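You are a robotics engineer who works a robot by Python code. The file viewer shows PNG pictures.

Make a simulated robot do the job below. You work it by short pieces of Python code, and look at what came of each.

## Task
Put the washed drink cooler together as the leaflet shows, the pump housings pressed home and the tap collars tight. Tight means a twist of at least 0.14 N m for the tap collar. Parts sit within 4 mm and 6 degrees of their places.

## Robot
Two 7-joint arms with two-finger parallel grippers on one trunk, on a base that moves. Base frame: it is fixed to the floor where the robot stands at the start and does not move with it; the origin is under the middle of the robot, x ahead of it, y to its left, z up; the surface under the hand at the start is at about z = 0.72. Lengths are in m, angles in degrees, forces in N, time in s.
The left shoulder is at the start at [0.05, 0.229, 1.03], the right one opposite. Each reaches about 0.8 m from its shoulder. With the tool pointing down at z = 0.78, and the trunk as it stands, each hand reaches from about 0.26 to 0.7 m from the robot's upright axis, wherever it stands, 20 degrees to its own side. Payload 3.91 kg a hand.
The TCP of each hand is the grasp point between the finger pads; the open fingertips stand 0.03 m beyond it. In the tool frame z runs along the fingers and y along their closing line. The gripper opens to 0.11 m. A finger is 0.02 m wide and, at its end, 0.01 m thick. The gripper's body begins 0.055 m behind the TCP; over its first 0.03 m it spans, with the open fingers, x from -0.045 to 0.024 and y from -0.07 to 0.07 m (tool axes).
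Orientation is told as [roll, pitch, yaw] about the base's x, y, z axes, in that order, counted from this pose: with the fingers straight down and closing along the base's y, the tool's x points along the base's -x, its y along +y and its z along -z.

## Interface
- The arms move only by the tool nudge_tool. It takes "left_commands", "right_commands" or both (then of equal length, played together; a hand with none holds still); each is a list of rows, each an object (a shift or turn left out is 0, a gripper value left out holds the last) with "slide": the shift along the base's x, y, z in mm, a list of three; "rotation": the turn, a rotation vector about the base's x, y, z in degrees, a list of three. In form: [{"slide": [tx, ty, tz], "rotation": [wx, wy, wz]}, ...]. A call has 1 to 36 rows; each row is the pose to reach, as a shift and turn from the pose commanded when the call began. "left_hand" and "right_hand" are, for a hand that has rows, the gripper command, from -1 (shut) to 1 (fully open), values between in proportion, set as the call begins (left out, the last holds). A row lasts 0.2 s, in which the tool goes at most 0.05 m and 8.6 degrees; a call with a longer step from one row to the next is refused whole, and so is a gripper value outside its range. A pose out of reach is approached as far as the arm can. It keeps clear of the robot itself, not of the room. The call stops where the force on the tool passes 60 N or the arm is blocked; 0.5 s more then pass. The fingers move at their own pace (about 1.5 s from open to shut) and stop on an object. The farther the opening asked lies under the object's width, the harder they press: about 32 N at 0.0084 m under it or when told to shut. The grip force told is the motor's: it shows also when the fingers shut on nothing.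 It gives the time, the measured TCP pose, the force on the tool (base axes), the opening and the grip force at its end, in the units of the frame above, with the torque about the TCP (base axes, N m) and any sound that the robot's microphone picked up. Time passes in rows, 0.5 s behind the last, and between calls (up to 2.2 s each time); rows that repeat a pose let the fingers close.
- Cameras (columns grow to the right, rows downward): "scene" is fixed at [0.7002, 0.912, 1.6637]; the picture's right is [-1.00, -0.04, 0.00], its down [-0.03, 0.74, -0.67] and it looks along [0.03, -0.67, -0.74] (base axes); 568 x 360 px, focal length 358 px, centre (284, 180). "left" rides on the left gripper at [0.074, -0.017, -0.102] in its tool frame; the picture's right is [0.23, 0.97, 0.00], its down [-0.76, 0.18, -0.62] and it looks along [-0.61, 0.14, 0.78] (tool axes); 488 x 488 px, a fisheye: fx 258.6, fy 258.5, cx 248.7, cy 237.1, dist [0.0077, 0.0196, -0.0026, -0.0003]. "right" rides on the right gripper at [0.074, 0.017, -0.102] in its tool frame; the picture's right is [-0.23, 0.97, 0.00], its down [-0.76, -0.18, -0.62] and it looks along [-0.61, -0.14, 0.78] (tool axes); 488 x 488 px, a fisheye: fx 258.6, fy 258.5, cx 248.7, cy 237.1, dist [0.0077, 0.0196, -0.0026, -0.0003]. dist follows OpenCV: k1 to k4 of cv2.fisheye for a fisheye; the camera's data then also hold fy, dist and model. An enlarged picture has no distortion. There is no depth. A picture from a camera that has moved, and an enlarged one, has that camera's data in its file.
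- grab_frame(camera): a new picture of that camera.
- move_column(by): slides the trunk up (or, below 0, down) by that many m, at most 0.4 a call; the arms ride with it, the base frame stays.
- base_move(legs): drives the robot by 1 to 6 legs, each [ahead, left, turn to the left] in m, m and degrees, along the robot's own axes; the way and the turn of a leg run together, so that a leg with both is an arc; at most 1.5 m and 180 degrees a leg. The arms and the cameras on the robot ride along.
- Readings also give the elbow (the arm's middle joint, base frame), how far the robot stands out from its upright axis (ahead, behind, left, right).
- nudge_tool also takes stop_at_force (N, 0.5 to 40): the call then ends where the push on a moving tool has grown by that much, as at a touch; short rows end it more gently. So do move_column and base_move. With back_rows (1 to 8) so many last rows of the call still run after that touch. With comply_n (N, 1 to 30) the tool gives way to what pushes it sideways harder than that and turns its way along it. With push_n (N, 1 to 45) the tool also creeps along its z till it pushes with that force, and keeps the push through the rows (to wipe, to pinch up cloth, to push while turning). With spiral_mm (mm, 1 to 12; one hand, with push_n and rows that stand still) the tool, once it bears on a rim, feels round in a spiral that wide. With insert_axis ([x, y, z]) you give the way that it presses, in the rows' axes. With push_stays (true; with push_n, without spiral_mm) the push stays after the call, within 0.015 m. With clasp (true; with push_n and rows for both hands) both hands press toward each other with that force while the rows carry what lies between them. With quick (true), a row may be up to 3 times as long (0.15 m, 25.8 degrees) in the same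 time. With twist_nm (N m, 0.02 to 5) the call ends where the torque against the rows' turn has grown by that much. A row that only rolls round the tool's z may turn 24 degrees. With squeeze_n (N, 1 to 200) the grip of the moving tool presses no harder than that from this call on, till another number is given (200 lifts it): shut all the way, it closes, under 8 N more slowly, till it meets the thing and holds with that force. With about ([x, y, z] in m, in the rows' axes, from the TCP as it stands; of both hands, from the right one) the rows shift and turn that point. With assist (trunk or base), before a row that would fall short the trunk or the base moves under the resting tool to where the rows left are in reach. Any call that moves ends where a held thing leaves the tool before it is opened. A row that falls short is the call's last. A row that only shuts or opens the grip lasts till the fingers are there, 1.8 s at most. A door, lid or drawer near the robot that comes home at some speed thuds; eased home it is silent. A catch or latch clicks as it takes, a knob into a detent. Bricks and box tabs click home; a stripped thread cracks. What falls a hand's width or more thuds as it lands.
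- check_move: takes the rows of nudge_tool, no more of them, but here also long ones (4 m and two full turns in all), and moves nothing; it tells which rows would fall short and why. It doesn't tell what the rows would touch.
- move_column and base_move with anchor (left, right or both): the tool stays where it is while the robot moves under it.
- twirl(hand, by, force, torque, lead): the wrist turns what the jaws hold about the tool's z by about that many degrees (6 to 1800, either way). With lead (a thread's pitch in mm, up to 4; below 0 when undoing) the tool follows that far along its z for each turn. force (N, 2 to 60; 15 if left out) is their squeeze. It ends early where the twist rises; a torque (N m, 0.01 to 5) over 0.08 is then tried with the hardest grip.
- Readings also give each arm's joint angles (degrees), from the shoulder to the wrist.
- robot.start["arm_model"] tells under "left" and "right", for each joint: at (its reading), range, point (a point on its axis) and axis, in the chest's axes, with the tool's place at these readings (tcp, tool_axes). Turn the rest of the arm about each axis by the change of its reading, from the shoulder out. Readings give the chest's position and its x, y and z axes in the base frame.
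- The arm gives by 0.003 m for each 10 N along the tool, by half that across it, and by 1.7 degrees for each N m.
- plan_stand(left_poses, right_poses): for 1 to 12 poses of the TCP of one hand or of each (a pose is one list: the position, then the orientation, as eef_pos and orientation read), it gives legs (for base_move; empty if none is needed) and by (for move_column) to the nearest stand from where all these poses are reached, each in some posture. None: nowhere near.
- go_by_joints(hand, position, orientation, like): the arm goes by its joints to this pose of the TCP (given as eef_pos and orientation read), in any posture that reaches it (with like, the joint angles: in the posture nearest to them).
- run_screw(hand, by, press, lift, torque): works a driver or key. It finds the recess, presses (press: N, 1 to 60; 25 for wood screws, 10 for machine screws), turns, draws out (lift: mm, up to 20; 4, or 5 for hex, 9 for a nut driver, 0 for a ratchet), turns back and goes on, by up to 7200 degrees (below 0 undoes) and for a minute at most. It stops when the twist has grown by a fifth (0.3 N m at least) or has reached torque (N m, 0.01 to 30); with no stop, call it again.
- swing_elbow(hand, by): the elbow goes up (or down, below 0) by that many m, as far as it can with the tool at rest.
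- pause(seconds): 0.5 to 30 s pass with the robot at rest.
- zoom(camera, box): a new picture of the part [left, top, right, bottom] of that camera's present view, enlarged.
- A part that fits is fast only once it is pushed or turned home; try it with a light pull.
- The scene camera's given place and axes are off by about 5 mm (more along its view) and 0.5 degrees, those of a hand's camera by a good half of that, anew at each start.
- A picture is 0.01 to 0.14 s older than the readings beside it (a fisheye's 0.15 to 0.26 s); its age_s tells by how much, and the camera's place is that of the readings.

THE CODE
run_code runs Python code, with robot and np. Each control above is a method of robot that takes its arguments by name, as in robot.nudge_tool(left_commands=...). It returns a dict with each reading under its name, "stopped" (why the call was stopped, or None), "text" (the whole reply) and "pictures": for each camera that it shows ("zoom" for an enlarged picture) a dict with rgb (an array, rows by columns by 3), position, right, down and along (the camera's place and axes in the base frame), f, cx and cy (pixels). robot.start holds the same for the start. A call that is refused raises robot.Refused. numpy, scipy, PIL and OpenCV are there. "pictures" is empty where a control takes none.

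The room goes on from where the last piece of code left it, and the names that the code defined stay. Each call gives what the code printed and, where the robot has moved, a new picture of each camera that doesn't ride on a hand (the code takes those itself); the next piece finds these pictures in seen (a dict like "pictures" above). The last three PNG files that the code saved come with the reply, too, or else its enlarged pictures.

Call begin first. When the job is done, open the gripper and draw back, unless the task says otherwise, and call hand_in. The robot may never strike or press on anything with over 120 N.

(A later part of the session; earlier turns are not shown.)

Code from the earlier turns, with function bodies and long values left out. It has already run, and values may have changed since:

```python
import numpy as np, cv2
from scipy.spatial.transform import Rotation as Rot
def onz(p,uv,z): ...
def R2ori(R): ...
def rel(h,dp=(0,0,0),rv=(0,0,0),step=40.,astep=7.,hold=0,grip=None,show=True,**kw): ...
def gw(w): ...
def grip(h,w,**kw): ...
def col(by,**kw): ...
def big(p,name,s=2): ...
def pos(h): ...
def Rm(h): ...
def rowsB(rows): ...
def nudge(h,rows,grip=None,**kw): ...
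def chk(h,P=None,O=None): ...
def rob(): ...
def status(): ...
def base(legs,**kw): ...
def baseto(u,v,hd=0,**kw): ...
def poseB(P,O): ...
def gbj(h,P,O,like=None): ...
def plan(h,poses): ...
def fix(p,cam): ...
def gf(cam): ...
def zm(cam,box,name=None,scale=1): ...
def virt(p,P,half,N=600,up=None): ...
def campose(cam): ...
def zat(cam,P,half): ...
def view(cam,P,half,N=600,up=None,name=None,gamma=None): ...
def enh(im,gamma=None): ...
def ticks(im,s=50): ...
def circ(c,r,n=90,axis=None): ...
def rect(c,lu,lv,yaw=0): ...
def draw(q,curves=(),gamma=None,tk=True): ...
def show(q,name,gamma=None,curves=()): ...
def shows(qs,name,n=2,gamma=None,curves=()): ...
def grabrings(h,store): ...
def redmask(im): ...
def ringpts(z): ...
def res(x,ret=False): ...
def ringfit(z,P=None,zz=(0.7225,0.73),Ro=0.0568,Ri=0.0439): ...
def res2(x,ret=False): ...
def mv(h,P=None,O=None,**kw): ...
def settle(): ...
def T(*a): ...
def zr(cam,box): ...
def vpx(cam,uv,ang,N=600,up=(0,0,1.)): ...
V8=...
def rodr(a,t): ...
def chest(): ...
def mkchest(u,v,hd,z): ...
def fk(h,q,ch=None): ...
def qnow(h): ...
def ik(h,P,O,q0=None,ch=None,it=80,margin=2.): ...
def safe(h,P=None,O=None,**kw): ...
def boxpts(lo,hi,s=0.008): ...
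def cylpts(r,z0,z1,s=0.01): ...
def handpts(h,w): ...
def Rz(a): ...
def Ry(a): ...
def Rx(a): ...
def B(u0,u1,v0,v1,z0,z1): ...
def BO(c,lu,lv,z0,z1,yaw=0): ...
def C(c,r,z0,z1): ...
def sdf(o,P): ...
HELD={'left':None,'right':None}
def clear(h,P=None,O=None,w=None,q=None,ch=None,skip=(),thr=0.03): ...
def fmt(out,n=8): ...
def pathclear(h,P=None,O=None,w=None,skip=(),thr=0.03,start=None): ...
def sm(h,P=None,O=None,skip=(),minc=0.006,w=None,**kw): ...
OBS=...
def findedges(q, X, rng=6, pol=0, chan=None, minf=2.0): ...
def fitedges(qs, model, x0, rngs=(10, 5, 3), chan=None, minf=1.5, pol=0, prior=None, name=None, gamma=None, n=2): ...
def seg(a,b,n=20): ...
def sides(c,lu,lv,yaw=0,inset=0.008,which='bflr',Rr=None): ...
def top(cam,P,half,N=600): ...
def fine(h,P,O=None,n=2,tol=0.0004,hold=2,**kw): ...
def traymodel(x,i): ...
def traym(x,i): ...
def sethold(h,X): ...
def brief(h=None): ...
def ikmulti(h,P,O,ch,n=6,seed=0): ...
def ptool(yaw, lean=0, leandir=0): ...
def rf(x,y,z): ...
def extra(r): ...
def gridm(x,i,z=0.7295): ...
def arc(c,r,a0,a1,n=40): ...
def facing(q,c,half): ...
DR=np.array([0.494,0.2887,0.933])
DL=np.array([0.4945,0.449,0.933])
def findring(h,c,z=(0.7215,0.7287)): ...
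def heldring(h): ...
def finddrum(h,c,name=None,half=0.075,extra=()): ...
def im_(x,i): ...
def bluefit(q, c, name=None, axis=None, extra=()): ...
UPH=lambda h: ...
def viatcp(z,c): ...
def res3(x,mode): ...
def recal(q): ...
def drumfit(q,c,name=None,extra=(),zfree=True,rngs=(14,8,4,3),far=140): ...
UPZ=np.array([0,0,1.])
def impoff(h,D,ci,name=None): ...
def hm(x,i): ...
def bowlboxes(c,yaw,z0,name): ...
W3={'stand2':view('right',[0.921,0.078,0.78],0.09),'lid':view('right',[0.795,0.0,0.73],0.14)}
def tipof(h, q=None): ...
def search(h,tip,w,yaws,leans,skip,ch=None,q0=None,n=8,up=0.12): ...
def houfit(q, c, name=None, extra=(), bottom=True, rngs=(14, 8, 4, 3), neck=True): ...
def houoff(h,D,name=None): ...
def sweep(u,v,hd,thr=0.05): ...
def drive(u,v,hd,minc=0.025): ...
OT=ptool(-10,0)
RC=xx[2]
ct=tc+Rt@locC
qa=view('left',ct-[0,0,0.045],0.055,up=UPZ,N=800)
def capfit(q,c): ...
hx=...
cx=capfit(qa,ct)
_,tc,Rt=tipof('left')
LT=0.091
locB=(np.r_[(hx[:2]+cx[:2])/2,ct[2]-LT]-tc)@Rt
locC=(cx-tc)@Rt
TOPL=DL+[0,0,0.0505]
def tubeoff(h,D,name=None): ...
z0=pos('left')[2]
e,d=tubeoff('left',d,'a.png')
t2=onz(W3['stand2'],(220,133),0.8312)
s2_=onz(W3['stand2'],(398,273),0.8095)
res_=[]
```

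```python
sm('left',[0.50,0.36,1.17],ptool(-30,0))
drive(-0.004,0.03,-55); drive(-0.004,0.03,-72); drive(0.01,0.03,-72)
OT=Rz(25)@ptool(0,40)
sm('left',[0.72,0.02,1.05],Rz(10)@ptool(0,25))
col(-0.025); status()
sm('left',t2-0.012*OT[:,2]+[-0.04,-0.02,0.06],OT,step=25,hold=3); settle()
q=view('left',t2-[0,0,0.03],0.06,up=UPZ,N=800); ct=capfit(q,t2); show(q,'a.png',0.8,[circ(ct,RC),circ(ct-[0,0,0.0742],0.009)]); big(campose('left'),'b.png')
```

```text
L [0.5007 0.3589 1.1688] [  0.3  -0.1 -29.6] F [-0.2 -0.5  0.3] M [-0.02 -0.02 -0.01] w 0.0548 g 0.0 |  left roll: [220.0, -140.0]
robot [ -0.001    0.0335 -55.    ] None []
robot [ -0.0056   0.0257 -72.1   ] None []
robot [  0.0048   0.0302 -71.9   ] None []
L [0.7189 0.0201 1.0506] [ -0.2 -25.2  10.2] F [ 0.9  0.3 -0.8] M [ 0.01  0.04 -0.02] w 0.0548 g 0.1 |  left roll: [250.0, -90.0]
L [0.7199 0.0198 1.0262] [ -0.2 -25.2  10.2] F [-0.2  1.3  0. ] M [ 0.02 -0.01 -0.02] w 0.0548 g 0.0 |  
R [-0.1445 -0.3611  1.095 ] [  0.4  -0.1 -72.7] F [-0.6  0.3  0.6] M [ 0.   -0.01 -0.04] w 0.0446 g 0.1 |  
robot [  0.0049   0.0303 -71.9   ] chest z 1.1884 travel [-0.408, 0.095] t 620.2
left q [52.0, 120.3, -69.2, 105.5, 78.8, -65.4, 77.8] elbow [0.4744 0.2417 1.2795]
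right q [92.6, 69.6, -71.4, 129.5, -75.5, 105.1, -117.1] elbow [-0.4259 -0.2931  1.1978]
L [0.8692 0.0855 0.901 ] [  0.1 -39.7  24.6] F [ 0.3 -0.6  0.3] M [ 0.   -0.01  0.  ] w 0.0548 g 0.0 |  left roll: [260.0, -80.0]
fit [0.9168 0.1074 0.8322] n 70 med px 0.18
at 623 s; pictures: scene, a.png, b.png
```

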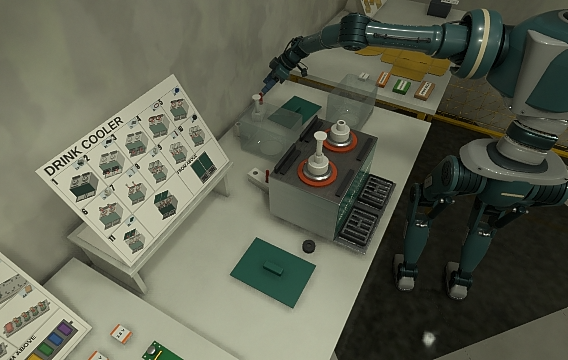

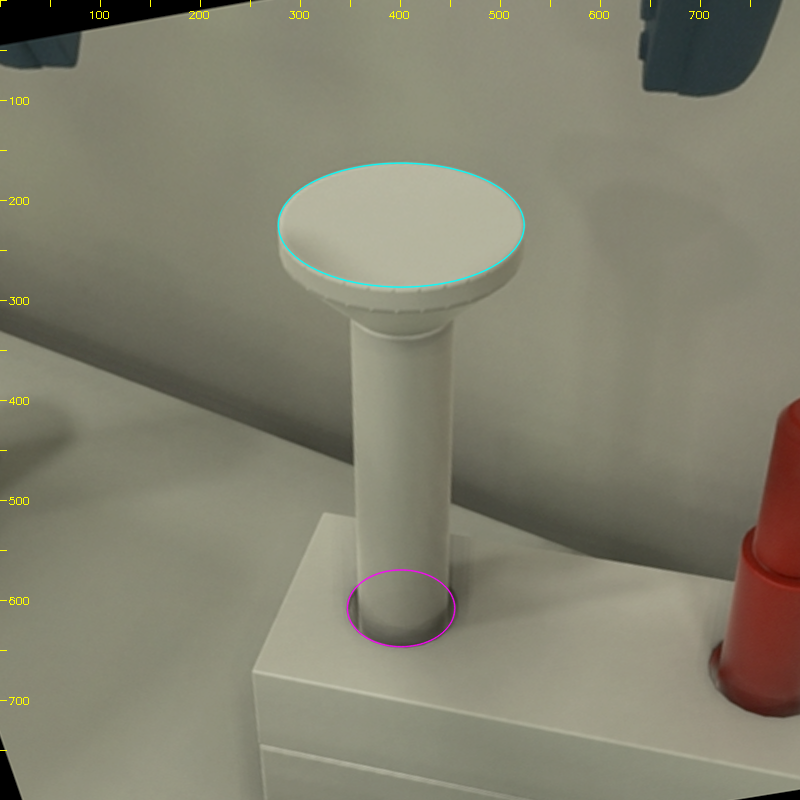

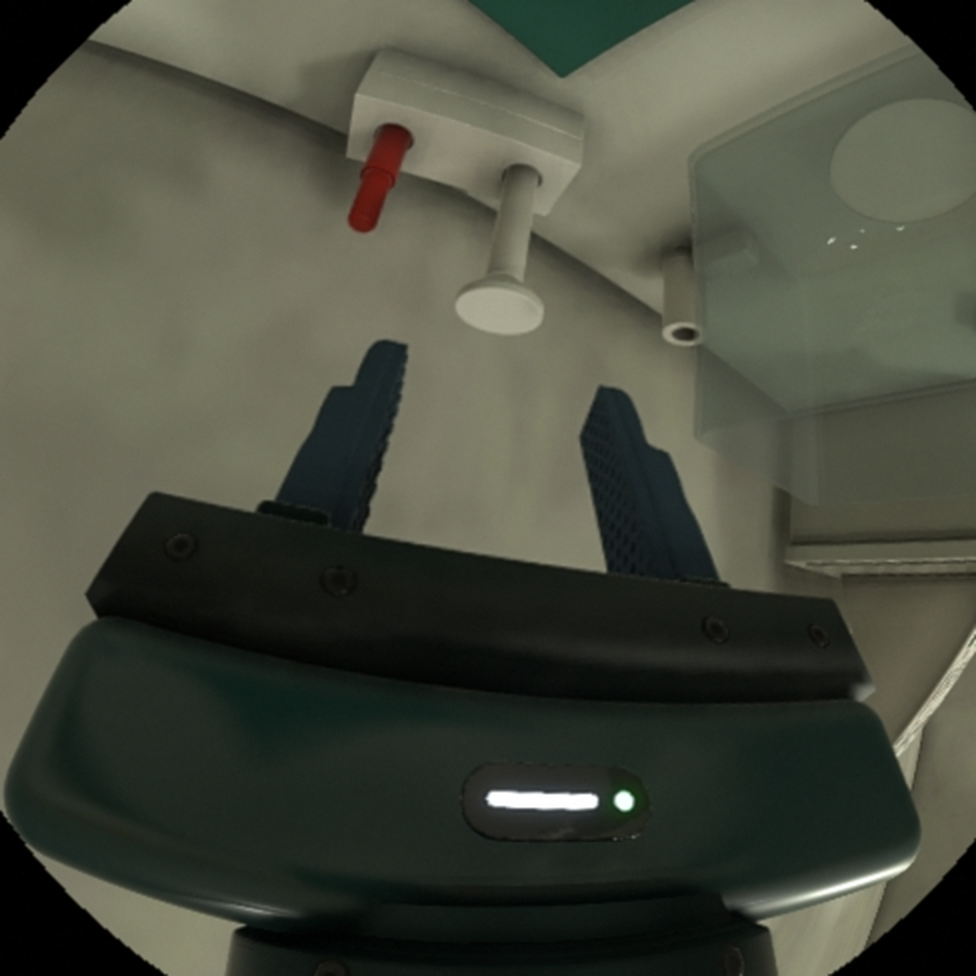

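```python
_,tc,Rt=tipof('left'); e=ct-[0,0,0.002]-0.012*Rt[:,2]-tc; print(e*1000)
sm('left',pos('left')+e,OT,step=10,hold=3,skip=('tube2',),stop_at_force=4); settle()
q=view('left',ct-[0,0,0.03],0.06,up=UPZ,N=800); ct=capfit(q,ct); show(q,'a.png',0.8,[circ(ct,RC),circ(ct-[0,0,0.0742],0.009)])
_,tc,Rt=tipof('left'); print((ct-[0,0,0.002]-tc)@Rt*1000); status()
```

```text
[ 41.1003  18.4065 -61.772 ]
   near: fing-stem2 16, body-bowlBl 25, body-bowlBf 26, fing-bowlBf 28, fing-bowlBl 28
L [0.9098 0.1036 0.8385] [  0.1 -39.8  25. ] F [-0.7 -0.8  0. ] M [ 0.01  0.06 -0.03] w 0.0548 g 0.0 |  left roll: [240.0, -90.0]
fit [0.9125 0.1045 0.8333] n 80 med px 0.19
[ 2.1332 -0.1989  8.5303]
L [0.9097 0.1036 0.8384] [  0.1 -39.8  25. ] F [-0.1  0.5 -0.3] M [ 0.01 -0.02  0.  ] w 0.0548 g 0.0 |  
R [-0.1445 -0.3611  1.0949] [  0.4  -0.1 -72.7] F [-0.  -0.9  0.2] M [ 0.    0.   -0.01] w 0.0446 g 0.1 |  
robot [  0.0049   0.0303 -71.9   ] chest z 1.1884 travel [-0.408, 0.095] t 627.6
left q [38.5, 79.8, -86.3, 34.2, 82.0, -35.0, 73.2] elbow [0.5414 0.1039 1.1319]
right q [92.6, 69.6, -71.4, 129.5, -75.5, 105.1, -117.2] elbow [-0.4259 -0.2931  1.1978]
at 628 s; pictures: scene, a.png
```

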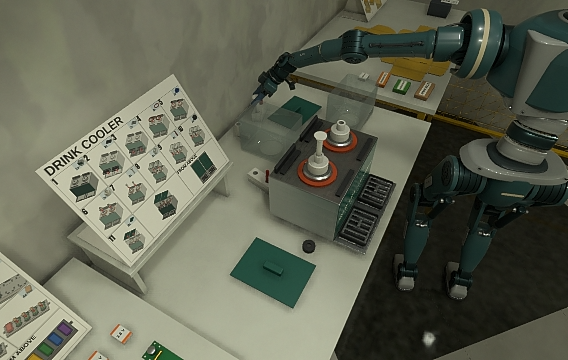

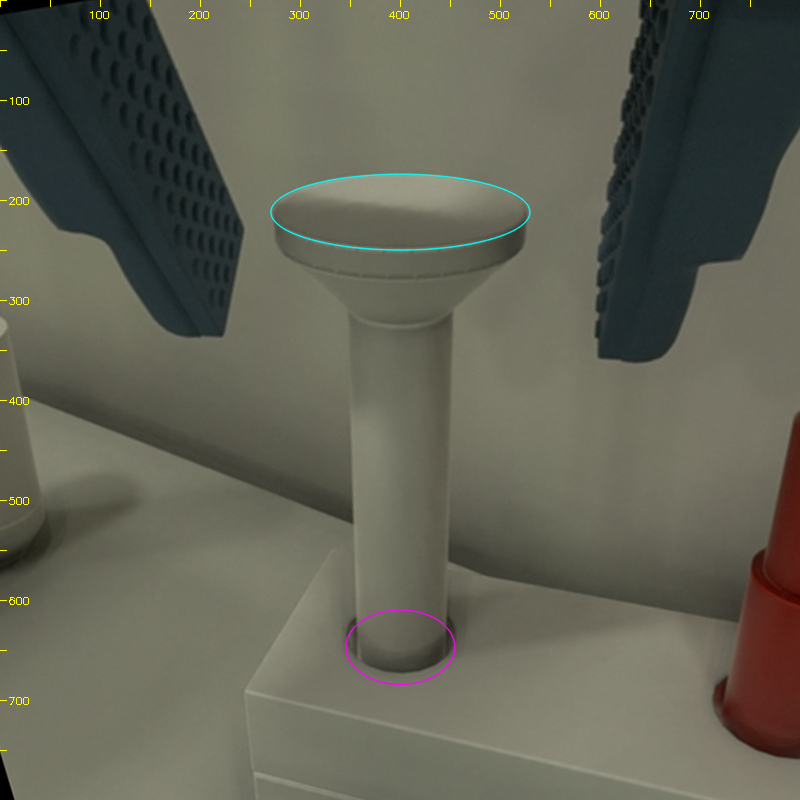

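```python
def capfit(q,c,rngs=(8,5,3)):
    a0=np.mean(facing(q,c,0))
    return fitedges([q],lambda y,i:[arc(y,RC,a0+95,a0+265,50),arc(y-[0,0,0.004],RC,a0-85,a0+85,50),seg(*(arc(y,RC,a0+85,a0+85,1)[0]-np.array([[0,0,0.0005],[0,0,0.0035]])),8),seg(*(arc(y,RC,a0-85,a0-85,1)[0]-np.array([[0,0,0.0005],[0,0,0.0035]])),8)],c,rngs=rngs,minf=0.5)
ct=capfit(q,np.array([0.9165,0.1068,0.8322])); print((ct-[0,0,0.002]-tc)@Rt*1000)
grip('left',0,squeeze_n=25); OBS.pop('tube2'); OBS.pop('tube2s')
locC=(ct-tc)@Rt
rel('left',[0,0,45],step=5,hold=2,stop_at_force=5); settle()
_,tc,Rt=tipof('left'); ct=tc+Rt@locC
qa=view('left',ct-[0,0,0.055],0.068,up=UPZ,N=900)
hx=fitedges([qa],lambda y,i:[arc(np.r_[y[:2],0.757],0.0091,*(np.mean(facing(qa,ct,0))+np.array([-150,150])),50)],ct[:2],rngs=(15,8,5,3),minf=1)
show(qa,'a.png',0.8,[circ(ct,RC),circ(ct-[0,0,0.089],0.0075),circ(np.r_[hx,0.757],0.0091)]); print(ct,hx)
```

```text
fit [0.9149 0.1061 0.8326] n 113 med px 0.24
[ 0.4187  0.2149 10.8891]
L [0.9098 0.1035 0.8384] [  0.1 -39.8  25. ] F [0.5 0.4 1.9] M [-0.   -0.01  0.03] w 0.0326 g 25.6 |  left roll: [240.0, -90.0]
L [0.9103 0.1038 0.883 ] [  0.1 -39.8  25. ] F [0.3 0.3 1. ] M [ 0.    0.01 -0.01] w 0.0325 g 24.9 |  left roll: [240.0, -90.0]
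fit [0.9167 0.1073] n 50 med px 0.28
[0.9164 0.1069 0.8763] [0.9167 0.1073]
at 632 s; pictures: scene, a.png
```

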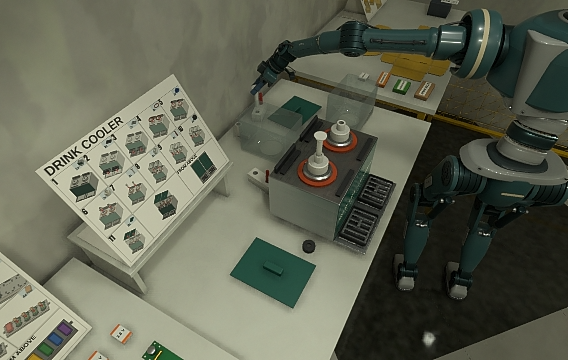

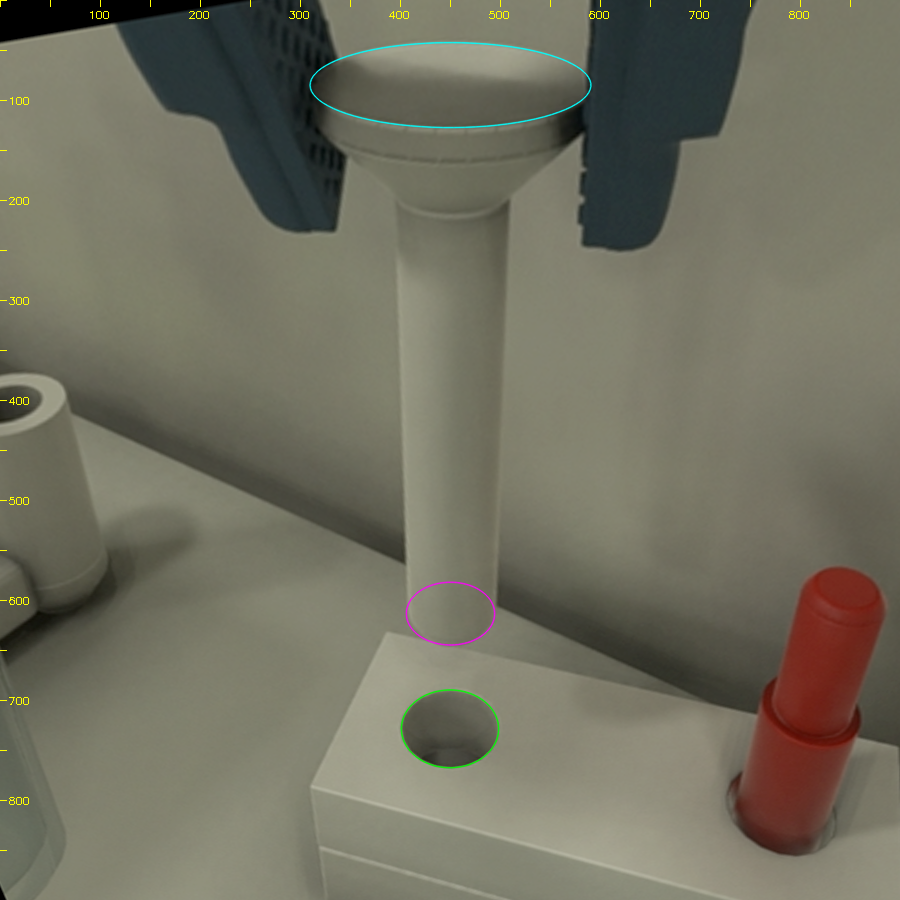

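```python
locB=(np.r_[(hx[:2]+ct[:2])/2,ct[2]-LT]-tc)@Rt; print(locB,locC)
sethold('left',pos('left')+(ct-tc)+cylpts(0.0075,-0.091,-0.005))
sm('left',[0.86,0.08,0.96],OT,step=20)
sm('left',[0.66,0.02,1.14],Rz(0)@ptool(0,40),step=25)
col(0.03)
drive(-0.008,0.03,-72); drive(-0.008,0.03,-45); status()
O2=Rz(10)@ptool(0,40); TOPR=DR+[0,0,0.0505]
sm('left',TOPR-O2@locB+[0,0,0.06],O2,step=25)
sm('left',TOPR-O2@locB+[0,0,0.018],O2,step=15,hold=3); settle()
e,d=tubeoff('left',DR,'a.png')
show(view('scene',TOPR+[0,0,0.03],0.08,up=UPZ),'b.png',0.8)
```

```text
[0.0572 0.0002 0.0794] [-0.0009  0.0002  0.0094]
L [0.8588 0.0792 0.9611] [  0.2 -40.4  25. ] F [-0.5 -0.7 -0.4] M [ 0.03  0.01 -0.01] w 0.0325 g 24.7 |  left roll: [260.0, -80.0]
L [0.6589 0.0197 1.1395] [ -0.3 -39.7   0.2] F [ 0.2  0.7 -0.7] M [ 0.01 -0.03  0.  ] w 0.0325 g 24.7 |  left roll: [250.0, -100.0]
robot [ -0.0026   0.032  -72.    ] None []
robot [ -0.0097   0.0275 -44.7   ] None []
L [0.5763 0.3165 1.169 ] [ -0.4 -39.7  27.2] F [-0.9 -0.1 -0.6] M [-0.04  0.    0.02] w 0.0325 g 24.9 |  
R [ 0.0357 -0.3889  1.1246] [  0.3   0.  -45.7] F [0.5 0.1 0.5] M [0.01 0.03 0.02] w 0.0446 g 0.1 |  
robot [ -0.0097   0.0275 -44.7   ] chest z 1.2122 travel [-0.433, 0.07] t 640.3
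left q [55.3, 136.8, -56.0, 125.1, 76.3, -68.9, 76.0] elbow [0.2273 0.4396 1.3444]
right q [93.4, 69.3, -71.3, 129.0, -74.7, 105.8, -117.0] elbow [-0.2464 -0.4585  1.2269]
Traceback (most recent call last):
  File "code100", line 8, in <module>
    sm('left',TOPR-O2@locB+[0,0,0.06],O2,step=25)
    ~~^^^^^^^^^^^^^^^^^^^^^^^^^^^^^^^^^^^^^^^^^^^
RuntimeError: left hand would fall short: row 3 (row 3: joint 2, 4 at its end (1 is at the shoulder); short by 0.005 m and 1.0 degrees; the last pose is in reach with the trunk moved by -0.05 m; with assist the robot looks for a place from which the rows are in reach)
at 640 s; pictures: scene
```

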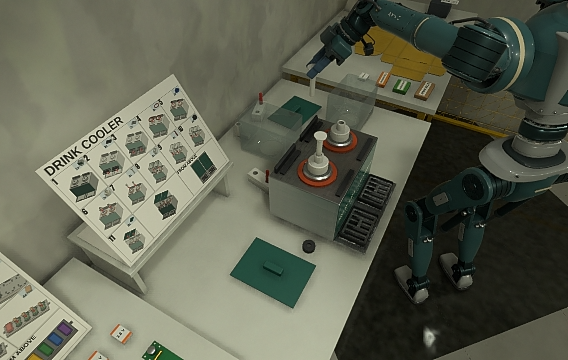

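```python
col(0.04)
drive(-0.01,0.04,0)
O2=Rz(5)@ptool(0,40)
sm('left',[0.42,0.36,1.20],Rz(15)@ptool(0,40),step=25)
sm('left',TOPR-O2@locB+[0,0,0.07],O2,step=25)
sm('left',TOPR-O2@locB+[0,0,0.018],O2,step=15,hold=3); settle(); status()
e,d=tubeoff('left',DR,'a.png')
show(view('scene',TOPR+[0,0,0.03],0.08,up=UPZ),'b.png',0.8)
```

```text
robot [-0.0064  0.0427 -0.6   ] None []
L [0.4211 0.3605 1.2   ] [  0.2 -40.1  14.8] F [ 0.5  0.  -0.6] M [-0.04 -0.02  0.01] w 0.0325 g 25.1 |  left roll: [240.0, -110.0]
L [0.4871 0.2879 1.1499] [  0.  -39.8   5.3] F [-0.   0.1 -0.5] M [ 0.05  0.   -0.01] w 0.0325 g 25.3 |  left roll: [240.0, -140.0]
   near: held-houDRn 17
L [0.4856 0.286  1.1   ] [ -0.1 -39.9   4.8] F [-0.2  0.6  0.3] M [ 0.    0.01 -0.01] w 0.0325 g 25.6 |  left roll: [240.0, -190.0]
L [0.4857 0.286  1.1002] [ -0.1 -39.9   4.8] F [-0.4  0.2  0.2] M [-0.03 -0.03  0.01] w 0.0325 g 24.8 |  
R [ 0.3143 -0.2301  1.1657] [ 0.5  0.  -1.8] F [-0.2  0.2 -0.7] M [-0.02 -0.02 -0.01] w 0.0446 g 0.1 |  
robot [-0.0064  0.0427 -0.6   ] chest z 1.2534 travel [-0.472, 0.031] t 651.3
left q [49.3, 53.0, -43.3, 123.9, 41.2, -91.9, 56.3] elbow [0.2053 0.5098 1.1335]
right q [93.2, 69.4, -71.3, 129.1, -74.8, 105.6, -117.1] elbow [ 0.1546 -0.4726  1.2677]
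fit [0.494  0.2866 0.9334] n 244 med px 0.75
offset mm [  0.9  -0.6 -18.1]
at 651 s; pictures: scene, a.png, b.png
```

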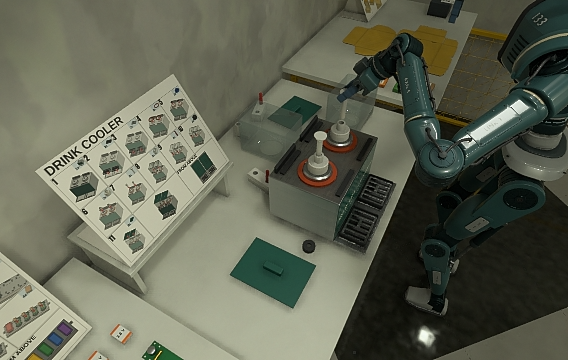

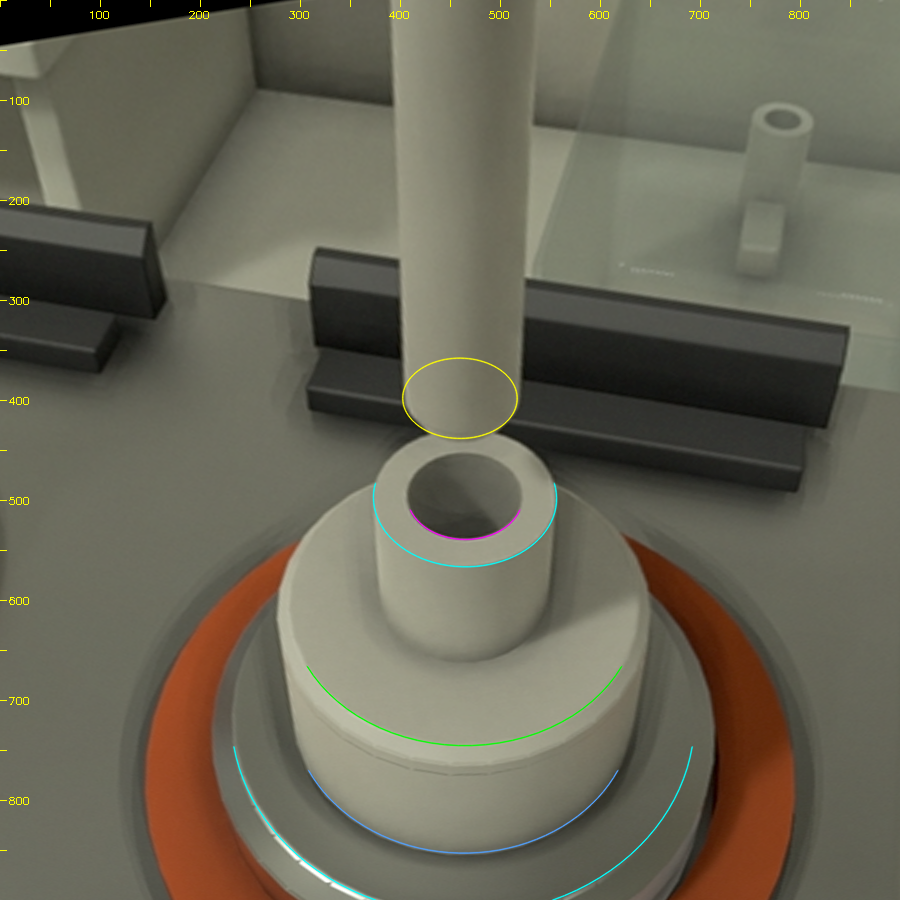

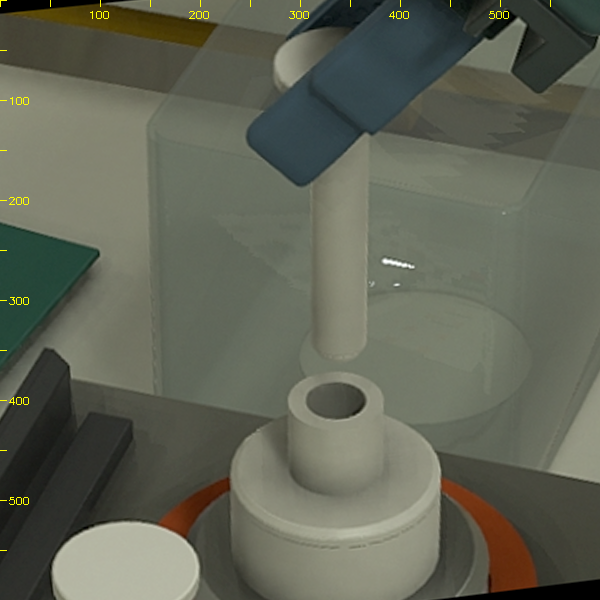

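```python
rel('left',[0.8,-0.4,-12],step=4,hold=2); settle()
e,d=tubeoff('left',d)
z0=pos('left')[2]
rel('left',[0,0,-34],step=1,stop_at_force=2.5); print('went',pos('left')[2]-z0); settle()
e,d=tubeoff('left',d,'a.png'); show(view('scene',[0.494,0.37,1.0],0.14,up=UPZ),'b.png',0.8)
```

```text
L [0.4863 0.2872 1.0868] [ -0.  -39.9   4.8] F [-0.8  0.5  0.1] M [-0.01  0.    0.02] w 0.0325 g 24.5 |  left roll: [250.0, -190.0]
fit [0.4936 0.2876 0.9332] n 241 med px 0.76
offset mm [ 0.2 -0.6 -6.3]
L [0.4863 0.2867 1.06  ] [ -0.1 -39.9   4.8] F [-0.6 -0.4  1.1] M [-0.03  0.03 -0.01] w 0.0325 g 24.9 | STOP stopped in row 32 (left hand): touch left roll: [250.0, -180.0]
went -0.02719999999999989
fit [0.4938 0.287  0.9342] n 231 med px 0.79
offset mm [ 0.4 -0.3 22.1]
at 661 s; pictures: scene, a.png, b.png
```

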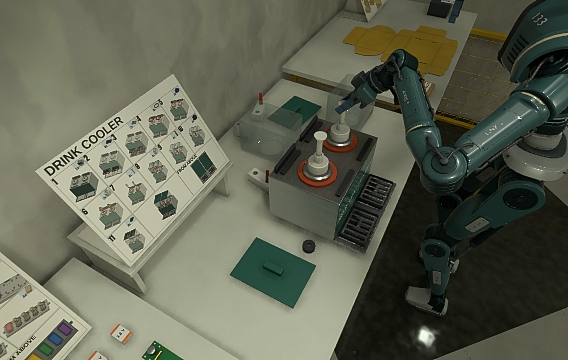

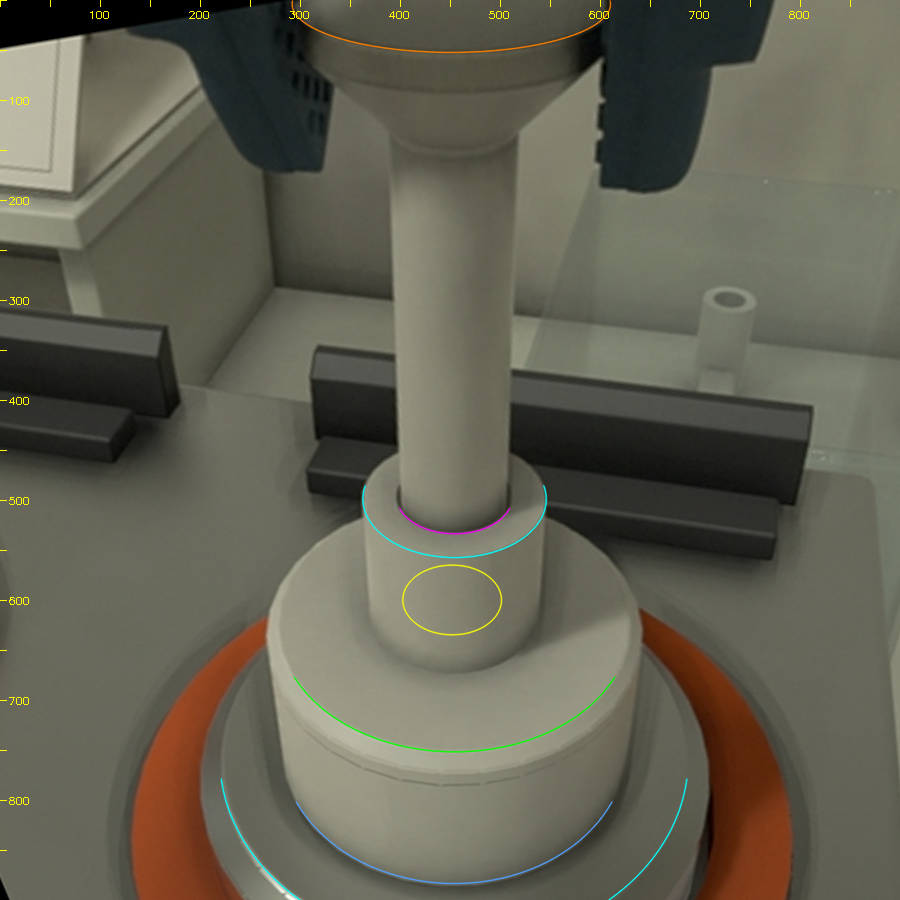

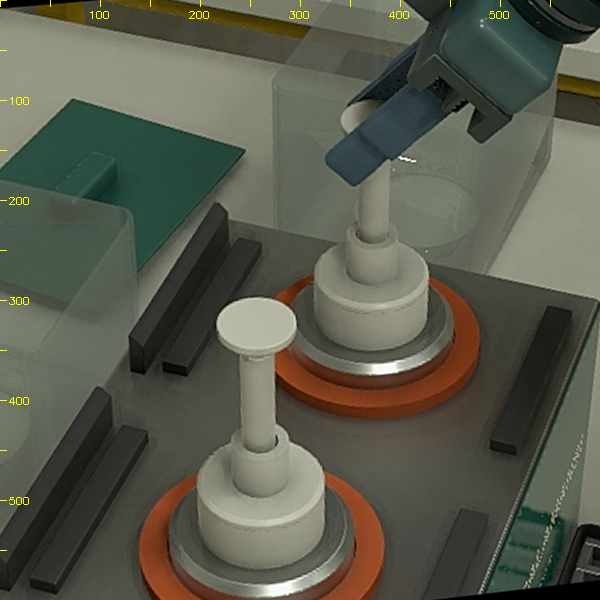

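```python
grip('left',0.055,squeeze_n=200); HELD['left']=None
rel('left',[-35,0,50],step=15)
OBS['tubeR']=C(DR,0.018,0.98,1.055)
sm('left',[0.36,0.36,1.16],ptool(0,15))
sm('left',[0.25,0.42,1.16],ptool(10,0))
col(-0.03)
OA=ptool(-93.3,0)
sm('right',[0.50,-0.07,1.05],OA,grip=gw(0.035)); settle()
BA1=view('right',[0.572,-0.05,0.80],0.17,N=900,up=np.array([1.,0,0]))
def bowlcurves(c,Rb,L=0.2,W=0.14,H=0.149):
    c=np.asarray(c,float); f=lambda X: c+np.asarray(X)@Rb.T
    return [f(circ([0,0,0.0015],0.0438)),f(circ([-0.148,0,0.0585],0.0135)),f(rect([0,0,H],L,W)),f(rect([0,0,0],L,W))]
show(BA1,'a.png',0.8,bowlcurves([0.572,-0.0712,0.7215],Rz(86.7-180))); status()
```

```text
L [0.4863 0.2866 1.06  ] [ -0.  -39.9   4.8] F [-0.1 -0.5  0.4] M [ 0.   -0.01  0.  ] w 0.0554 g 0.1 |  left roll: [250.0, -180.0]
L [0.4515 0.2863 1.1084] [ -0.  -39.9   4.8] F [-0.1 -0.8  0.3] M [ 0.04 -0.    0.01] w 0.0554 g 0.0 |  left roll: [250.0, -150.0]
L [0.3605 0.3601 1.1617] [ -0.6 -15.5  -0.2] F [-0.8 -0.5  0.9] M [-0.    0.01 -0.02] w 0.0554 g 0.0 |  left roll: [220.0, -120.0]
L [0.2496 0.4193 1.1576] [ 0.5  0.2 10.3] F [ 0.1  0.3 -0.3] M [-0.01  0.02  0.02] w 0.0554 g 0.0 |  left roll: [220.0, -150.0]
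R [ 0.5005 -0.0705  1.0486] [  0.    0.2 -93.2] F [-0.5  0.3 -0.2] M [0.03 0.01 0.01] w 0.0351 g 0.1 |  right roll: [200.0, -140.0]
L [0.2492 0.4204 1.1292] [ 0.6  0.2 10.3] F [ 0.1 -0.2  0.8] M [-0.   -0.02  0.01] w 0.0554 g 0.0 |  
R [ 0.5005 -0.0704  1.0486] [  0.    0.2 -93.1] F [-0.4  0.1 -0.6] M [0.02 0.02 0.02] w 0.0351 g 0.0 |  
robot [-0.0064  0.0427 -0.6   ] chest z 1.2231 travel [-0.444, 0.059] t 670.7
left q [50.0, 108.1, -34.2, 134.8, 109.9, -94.3, 44.2] elbow [-0.0058  0.5715  1.2936]
right q [86.8, 26.3, -82.8, 84.6, -93.3, 95.3, -29.7] elbow [ 0.3216 -0.3104  1.2119]
at 671 s; pictures: scene, a.png
```

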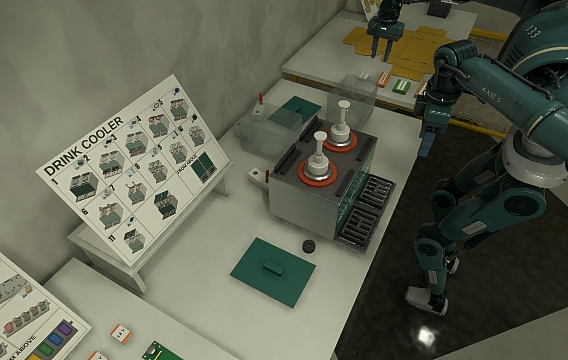

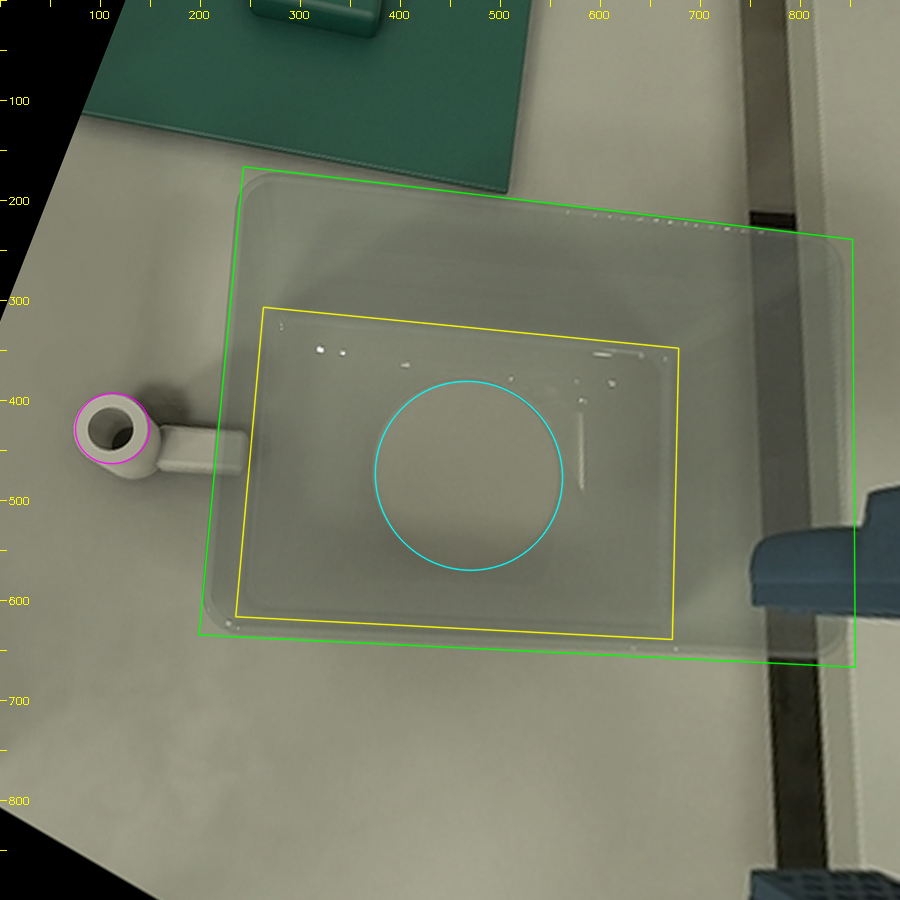

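```python
cA=np.array([0.572,-0.0712,0.7215]); RA=Rz(-93.3)
PA=cA+RA@[-0.010,-0.0675,0.124]; print(PA)
sm('right',PA+[0,0,0.075],OA,step=25,hold=2)
sm('right',PA,OA,step=10,hold=3,skip=('bowlA',),stop_at_force=5); settle()
q=view('right',PA+[0.02,0,0.0],0.06,up=UPZ); show(q,'a.png',0.8,bowlcurves(cA,RA,0.198,0.138))
grip('right',0)
rel('right',[0,0,0],hold=3)
```

```text
[ 0.5052 -0.0573  0.8455]
   near: fing-bowlAr 24
R [ 0.505  -0.0566  0.9206] [  0.1  -0.3 -93.1] F [ 0.2  1.  -0.5] M [-0.   -0.01 -0.01] w 0.0351 g 0.1 |  right roll: [230.0, -140.0]
R [ 0.5056 -0.0574  0.8461] [ -0.2   0.2 -93.5] F [ 0.9 -0.1  0.2] M [ 0.02 -0.01  0.  ] w 0.0351 g 0.2 |  right roll: [210.0, -140.0]
R [ 0.5057 -0.0572  0.8462] [  0.    0.2 -93.5] F [ 0.8  0.7 -0.4] M [-0.02 -0.07  0.08] w 0.0029 g 31.9 |  right roll: [210.0, -140.0]
R [ 0.5057 -0.0572  0.8462] [  0.    0.2 -93.5] F [0.  0.7 0.2] M [ 0.02 -0.13  0.05] w 0.0029 g 32.2 |  right roll: [210.0, -140.0]
at 679 s; pictures: scene, a.png
```

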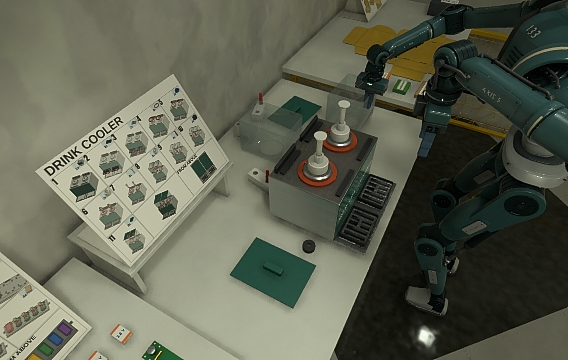

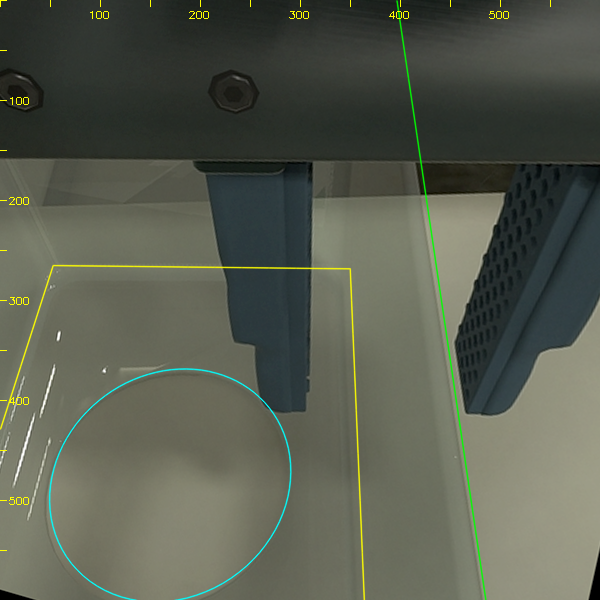

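```python
settle()
def holefit(q,c,Rb,name=None,rngs=(10,5,3),a=(0,360),extra=(),minf=0.4):
    # c: centre of the bowl's underside; the hole's height is taken from c
    def m(x,i): return [np.r_[x[:2],c[2]]+arc([0,0,0.0015],x[2],a[0],a[1],90)@Rb.T]
    x=fitedges([q],m,np.r_[c[:2],0.0436],rngs=rngs,minf=minf)
    if name: show(q,name,0.8,m(x,0)+list(extra))
    return np.r_[x[:2],c[2]],x[2]
q0=view('right',cA,0.07,up=UPZ); c0,r0=holefit(q0,cA,RA)
_,tc,Rt=tipof('right'); locW=(c0-tc)@Rt; locR=Rt.T@RA; print(locW)
for k in [k for k in OBS if k.startswith('bowlA')]: OBS.pop(k)
BP=np.vstack([boxpts([-0.1,-0.07,0],[0.1,0.07,0.15],0.015),np.array([-0.148,0,0])+cylpts(0.014,0,0.059)]); BP=BP[(np.hypot(BP[:,0],BP[:,1])>0.05)&~((BP[:,2]>0.149)&(np.abs(BP[:,0])<0.099)&(np.abs(BP[:,1])<0.069))]
HELD['right']=locW+BP@locR.T
rel('right',[0,0,40],step=5,hold=4); settle(); brief('right')
_,tc,Rt=tipof('right'); c1=tc+Rt@locW
q1=view('right',c1,0.07,up=UPZ); c1b,r1=holefit(q1,c1,Rt@locR); print((c1b-c1)*1000,r0,r1,R2ori(Rt))
shows([q0,q1],'a.png',gamma=0.8); big(campose('right'),'b.png')
```

```text
fit [ 0.5735 -0.0701  0.0434] n 76 med px 0.50
[-0.0089  0.068   0.1243]
R [ 0.5034 -0.0579  0.8849] [ -0.5   0.  -93.6] F [ 0.6  0.4 -3.7] M [0.02 0.28 0.01] w 0.0029 g 32.4 |  right roll: [210.0, -140.0]
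R [ 0.5033 -0.0577  0.8848] [ -0.5   0.  -93.6] F [-0.7  0.9 -4. ] M [ 0.05  0.26 -0.01] w 0.0029 g 31.5 |  
fit [ 0.5712 -0.0714  0.0442] n 79 med px 0.60
[-0.0261 -0.9932  0.    ] 0.04336685977346353 0.044199375672322384 [ -0.53    -0.0118 -93.5488]
at 682 s; pictures: scene, a.png, b.png
```

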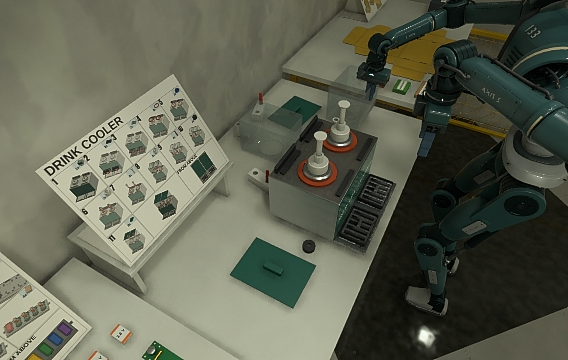

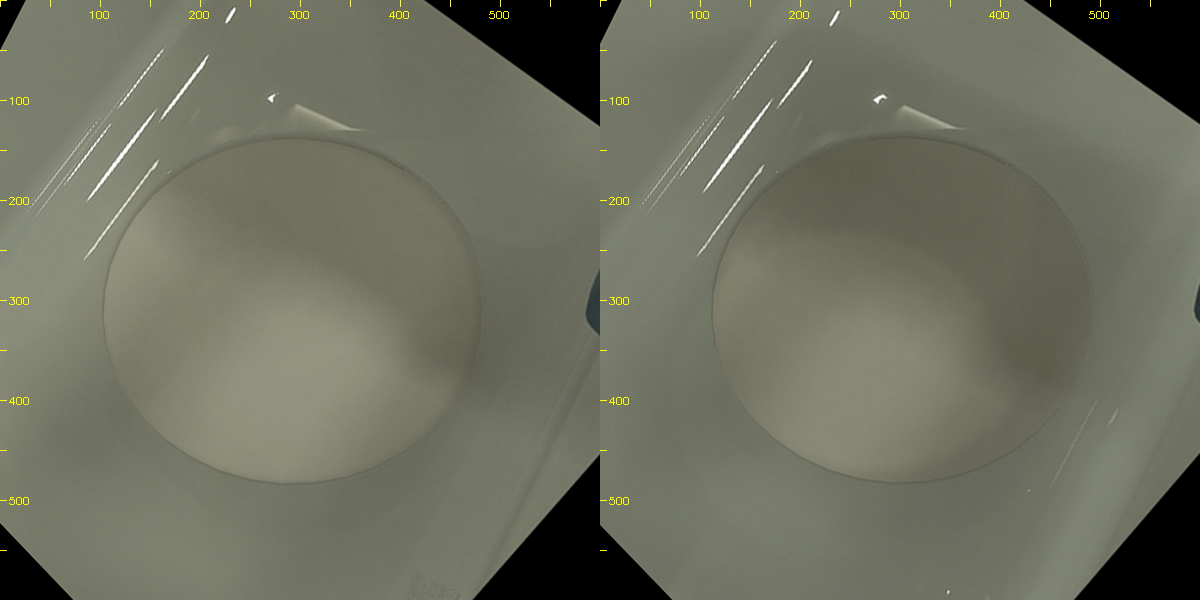

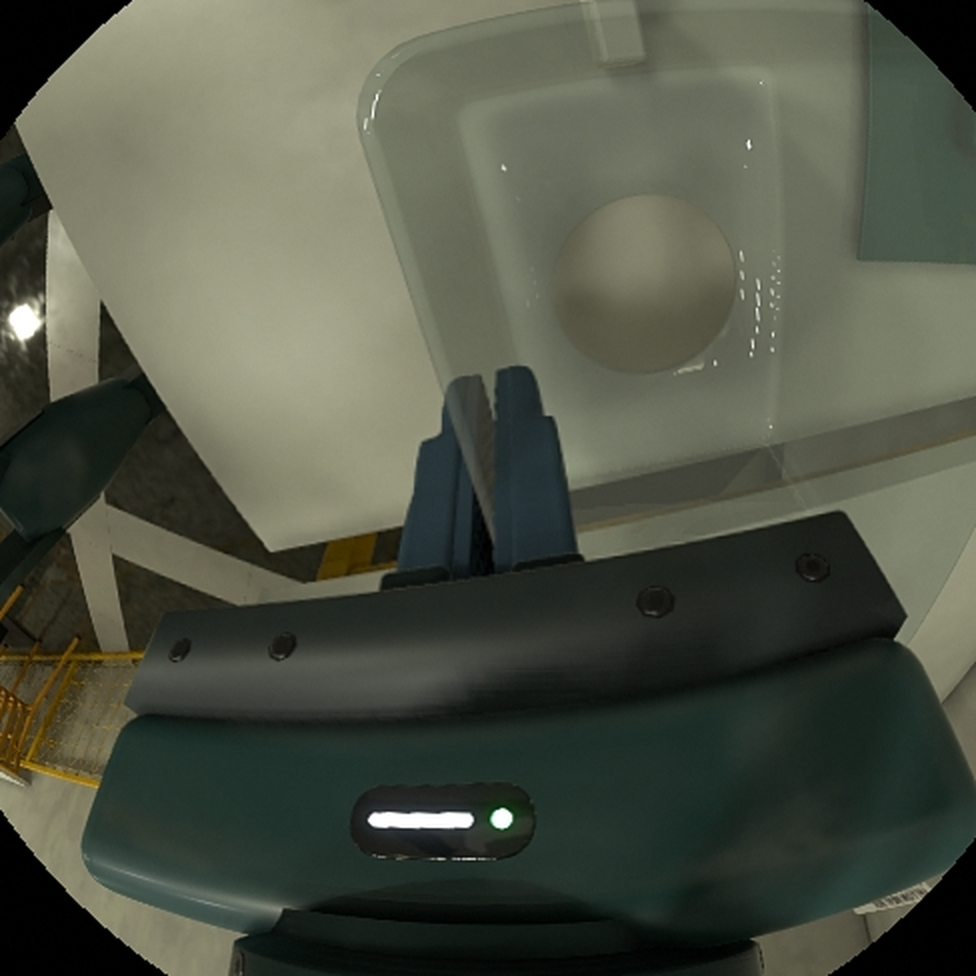

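```python
locW=(c1b-tc)@Rt; HELD['right']=locW+BP@locR.T
sm('left',[0.18,0.55,1.14],ptool(20,0))
OW=Rz(0)@locR.T   # tool orientation that holds the bowl level with its tap to the front
print(R2ori(OW))
sm('right',[0.49,-0.10,1.08],Rz(-93.3)@OW,step=20)
sm('right',[0.47,-0.18,1.16],OW,step=15,astep=5)
col(0.035)
drive(-0.006,0.28,0); status()
```

```text
L [0.1809 0.5511 1.1386] [-0.2  0.3 20. ] F [ 0.1  0.  -1. ] M [0.   0.01 0.  ] w 0.0554 g 0.1 |  left roll: [190.0, -160.0]
[ 0.0523  0.1995 -0.1961]
R [ 0.4907 -0.0988  1.0806] [  0.2   0.3 -93.6] F [ 0.   0.4 -3.9] M [ 0.05  0.28 -0.02] w 0.0029 g 32.1 |  right roll: [200.0, -140.0]
R [ 0.4726 -0.1807  1.1598] [ 0.2 -0.1 -0.3] F [ 0.  -0.1 -3.1] M [-0.3   0.01  0.01] w 0.0029 g 31.9 |  right roll: [320.0, -40.0]
robot [-0.0076  0.2781 -0.1   ] None []
L [0.174  0.7886 1.1745] [-0.1  0.2 20.6] F [-0.   0.8 -0.6] M [ 0.04 -0.    0.02] w 0.0554 g 0.0 |  
R [0.4754 0.0623 1.1947] [0.1 0.1 0.4] F [-0.4  0.4 -4.4] M [-0.27  0.01  0.01] w 0.0029 g 31.7 |  
robot [-0.0076  0.2781 -0.1   ] chest z 1.257 travel [-0.477, 0.026] t 694.5
left q [61.3, 131.7, -56.5, 122.3, 112.0, -89.3, 16.7] elbow [-0.1242  0.7496  1.3632]
right q [102.5, 43.2, -84.6, 91.6, -80.1, 103.6, -130.5] elbow [ 0.2746 -0.1464  1.3128]
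at 695 s; pictures: scene
```

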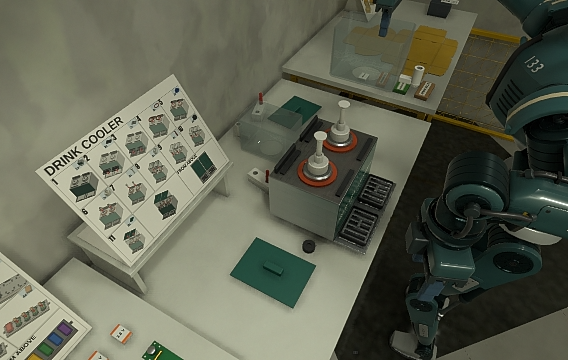

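```python
def bowlP(c,O=None): 
    O=OW if O is None else O
    return np.asarray(c)-O@locW
sm('right',bowlP([0.49,0.135,1.082]),OW,step=15)
sm('right',bowlP([DR[0],DR[1],1.082]),OW,step=15,hold=3)
sm('right',bowlP([DR[0],DR[1],1.0]),OW,step=10,hold=3,stop_at_force=4); settle()
def bowloff(h,D,name=None,rngs=(10,5,3)):
    _,tc,Rt=tipof(h); c=tc+Rt@locW; Rb=Rt@locR
    q=view(h,(D+c)/2,0.075,up=UPZ,N=900); a0=np.mean(facing(q,D,0))
    def m(x,i): return [arc(x+[0,0,0.0509],0.013,a0-100,a0+100,30),arc(x+[0,0,0.0279],0.0268,a0-60,a0+60,30),arc(x+[0,0,0.0262],0.0289,a0+85,a0+115,15),arc(x+[0,0,0.0262],0.0289,a0-115,a0-85,15),arc(x,0.0289,a0-60,a0+60,40),arc(x,0.0389,a0-75,a0+75,50)]
    x=fitedges([q],m,D,rngs=rngs,minf=0.5)
    if name: show(q,name,0.8,m(x,0)[1::2]+[c+circ([0,0,0.0015],0.0442)@Rb.T])
    e=(x-c)*1000; print('offset mm',np.round(e,1),'bowl rpy',np.round(Rot.from_matrix(Rb).as_euler('xyz',degrees=True),2)); return e,x,q
e,d,q=bowloff('right',DR,'a.png',rngs=(14,8,4,3)); show(q,'b.png',0.8)
```

```text
R [0.4794 0.0668 1.2074] [ 0.1  0.4 -0.1] F [-0.6 -0.1 -3.2] M [-0.28 -0.01  0.01] w 0.0029 g 32.4 |  right roll: [310.0, -40.0]
   near: held-tubeR 27
R [0.4848 0.2217 1.2051] [ 0.2  0.3 -0.1] F [-0.4 -0.3 -5.6] M [-0.28 -0.    0.01] w 0.0029 g 32.2 |  right roll: [310.0, -50.0]
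R [0.4836 0.2197 1.124 ] [-0.  -0.2 -0.2] F [ 0.5  0.2 -4.7] M [-0.3   0.01 -0.01] w 0.0029 g 32.1 |  right roll: [290.0, -50.0]
fit [0.4941 0.288  0.9334] n 168 med px 0.62
offset mm [ -1.3  -0.2 -66.8] bowl rpy [-0.14 -0.42 -0.  ]
at 703 s; pictures: scene, a.png, b.png
```

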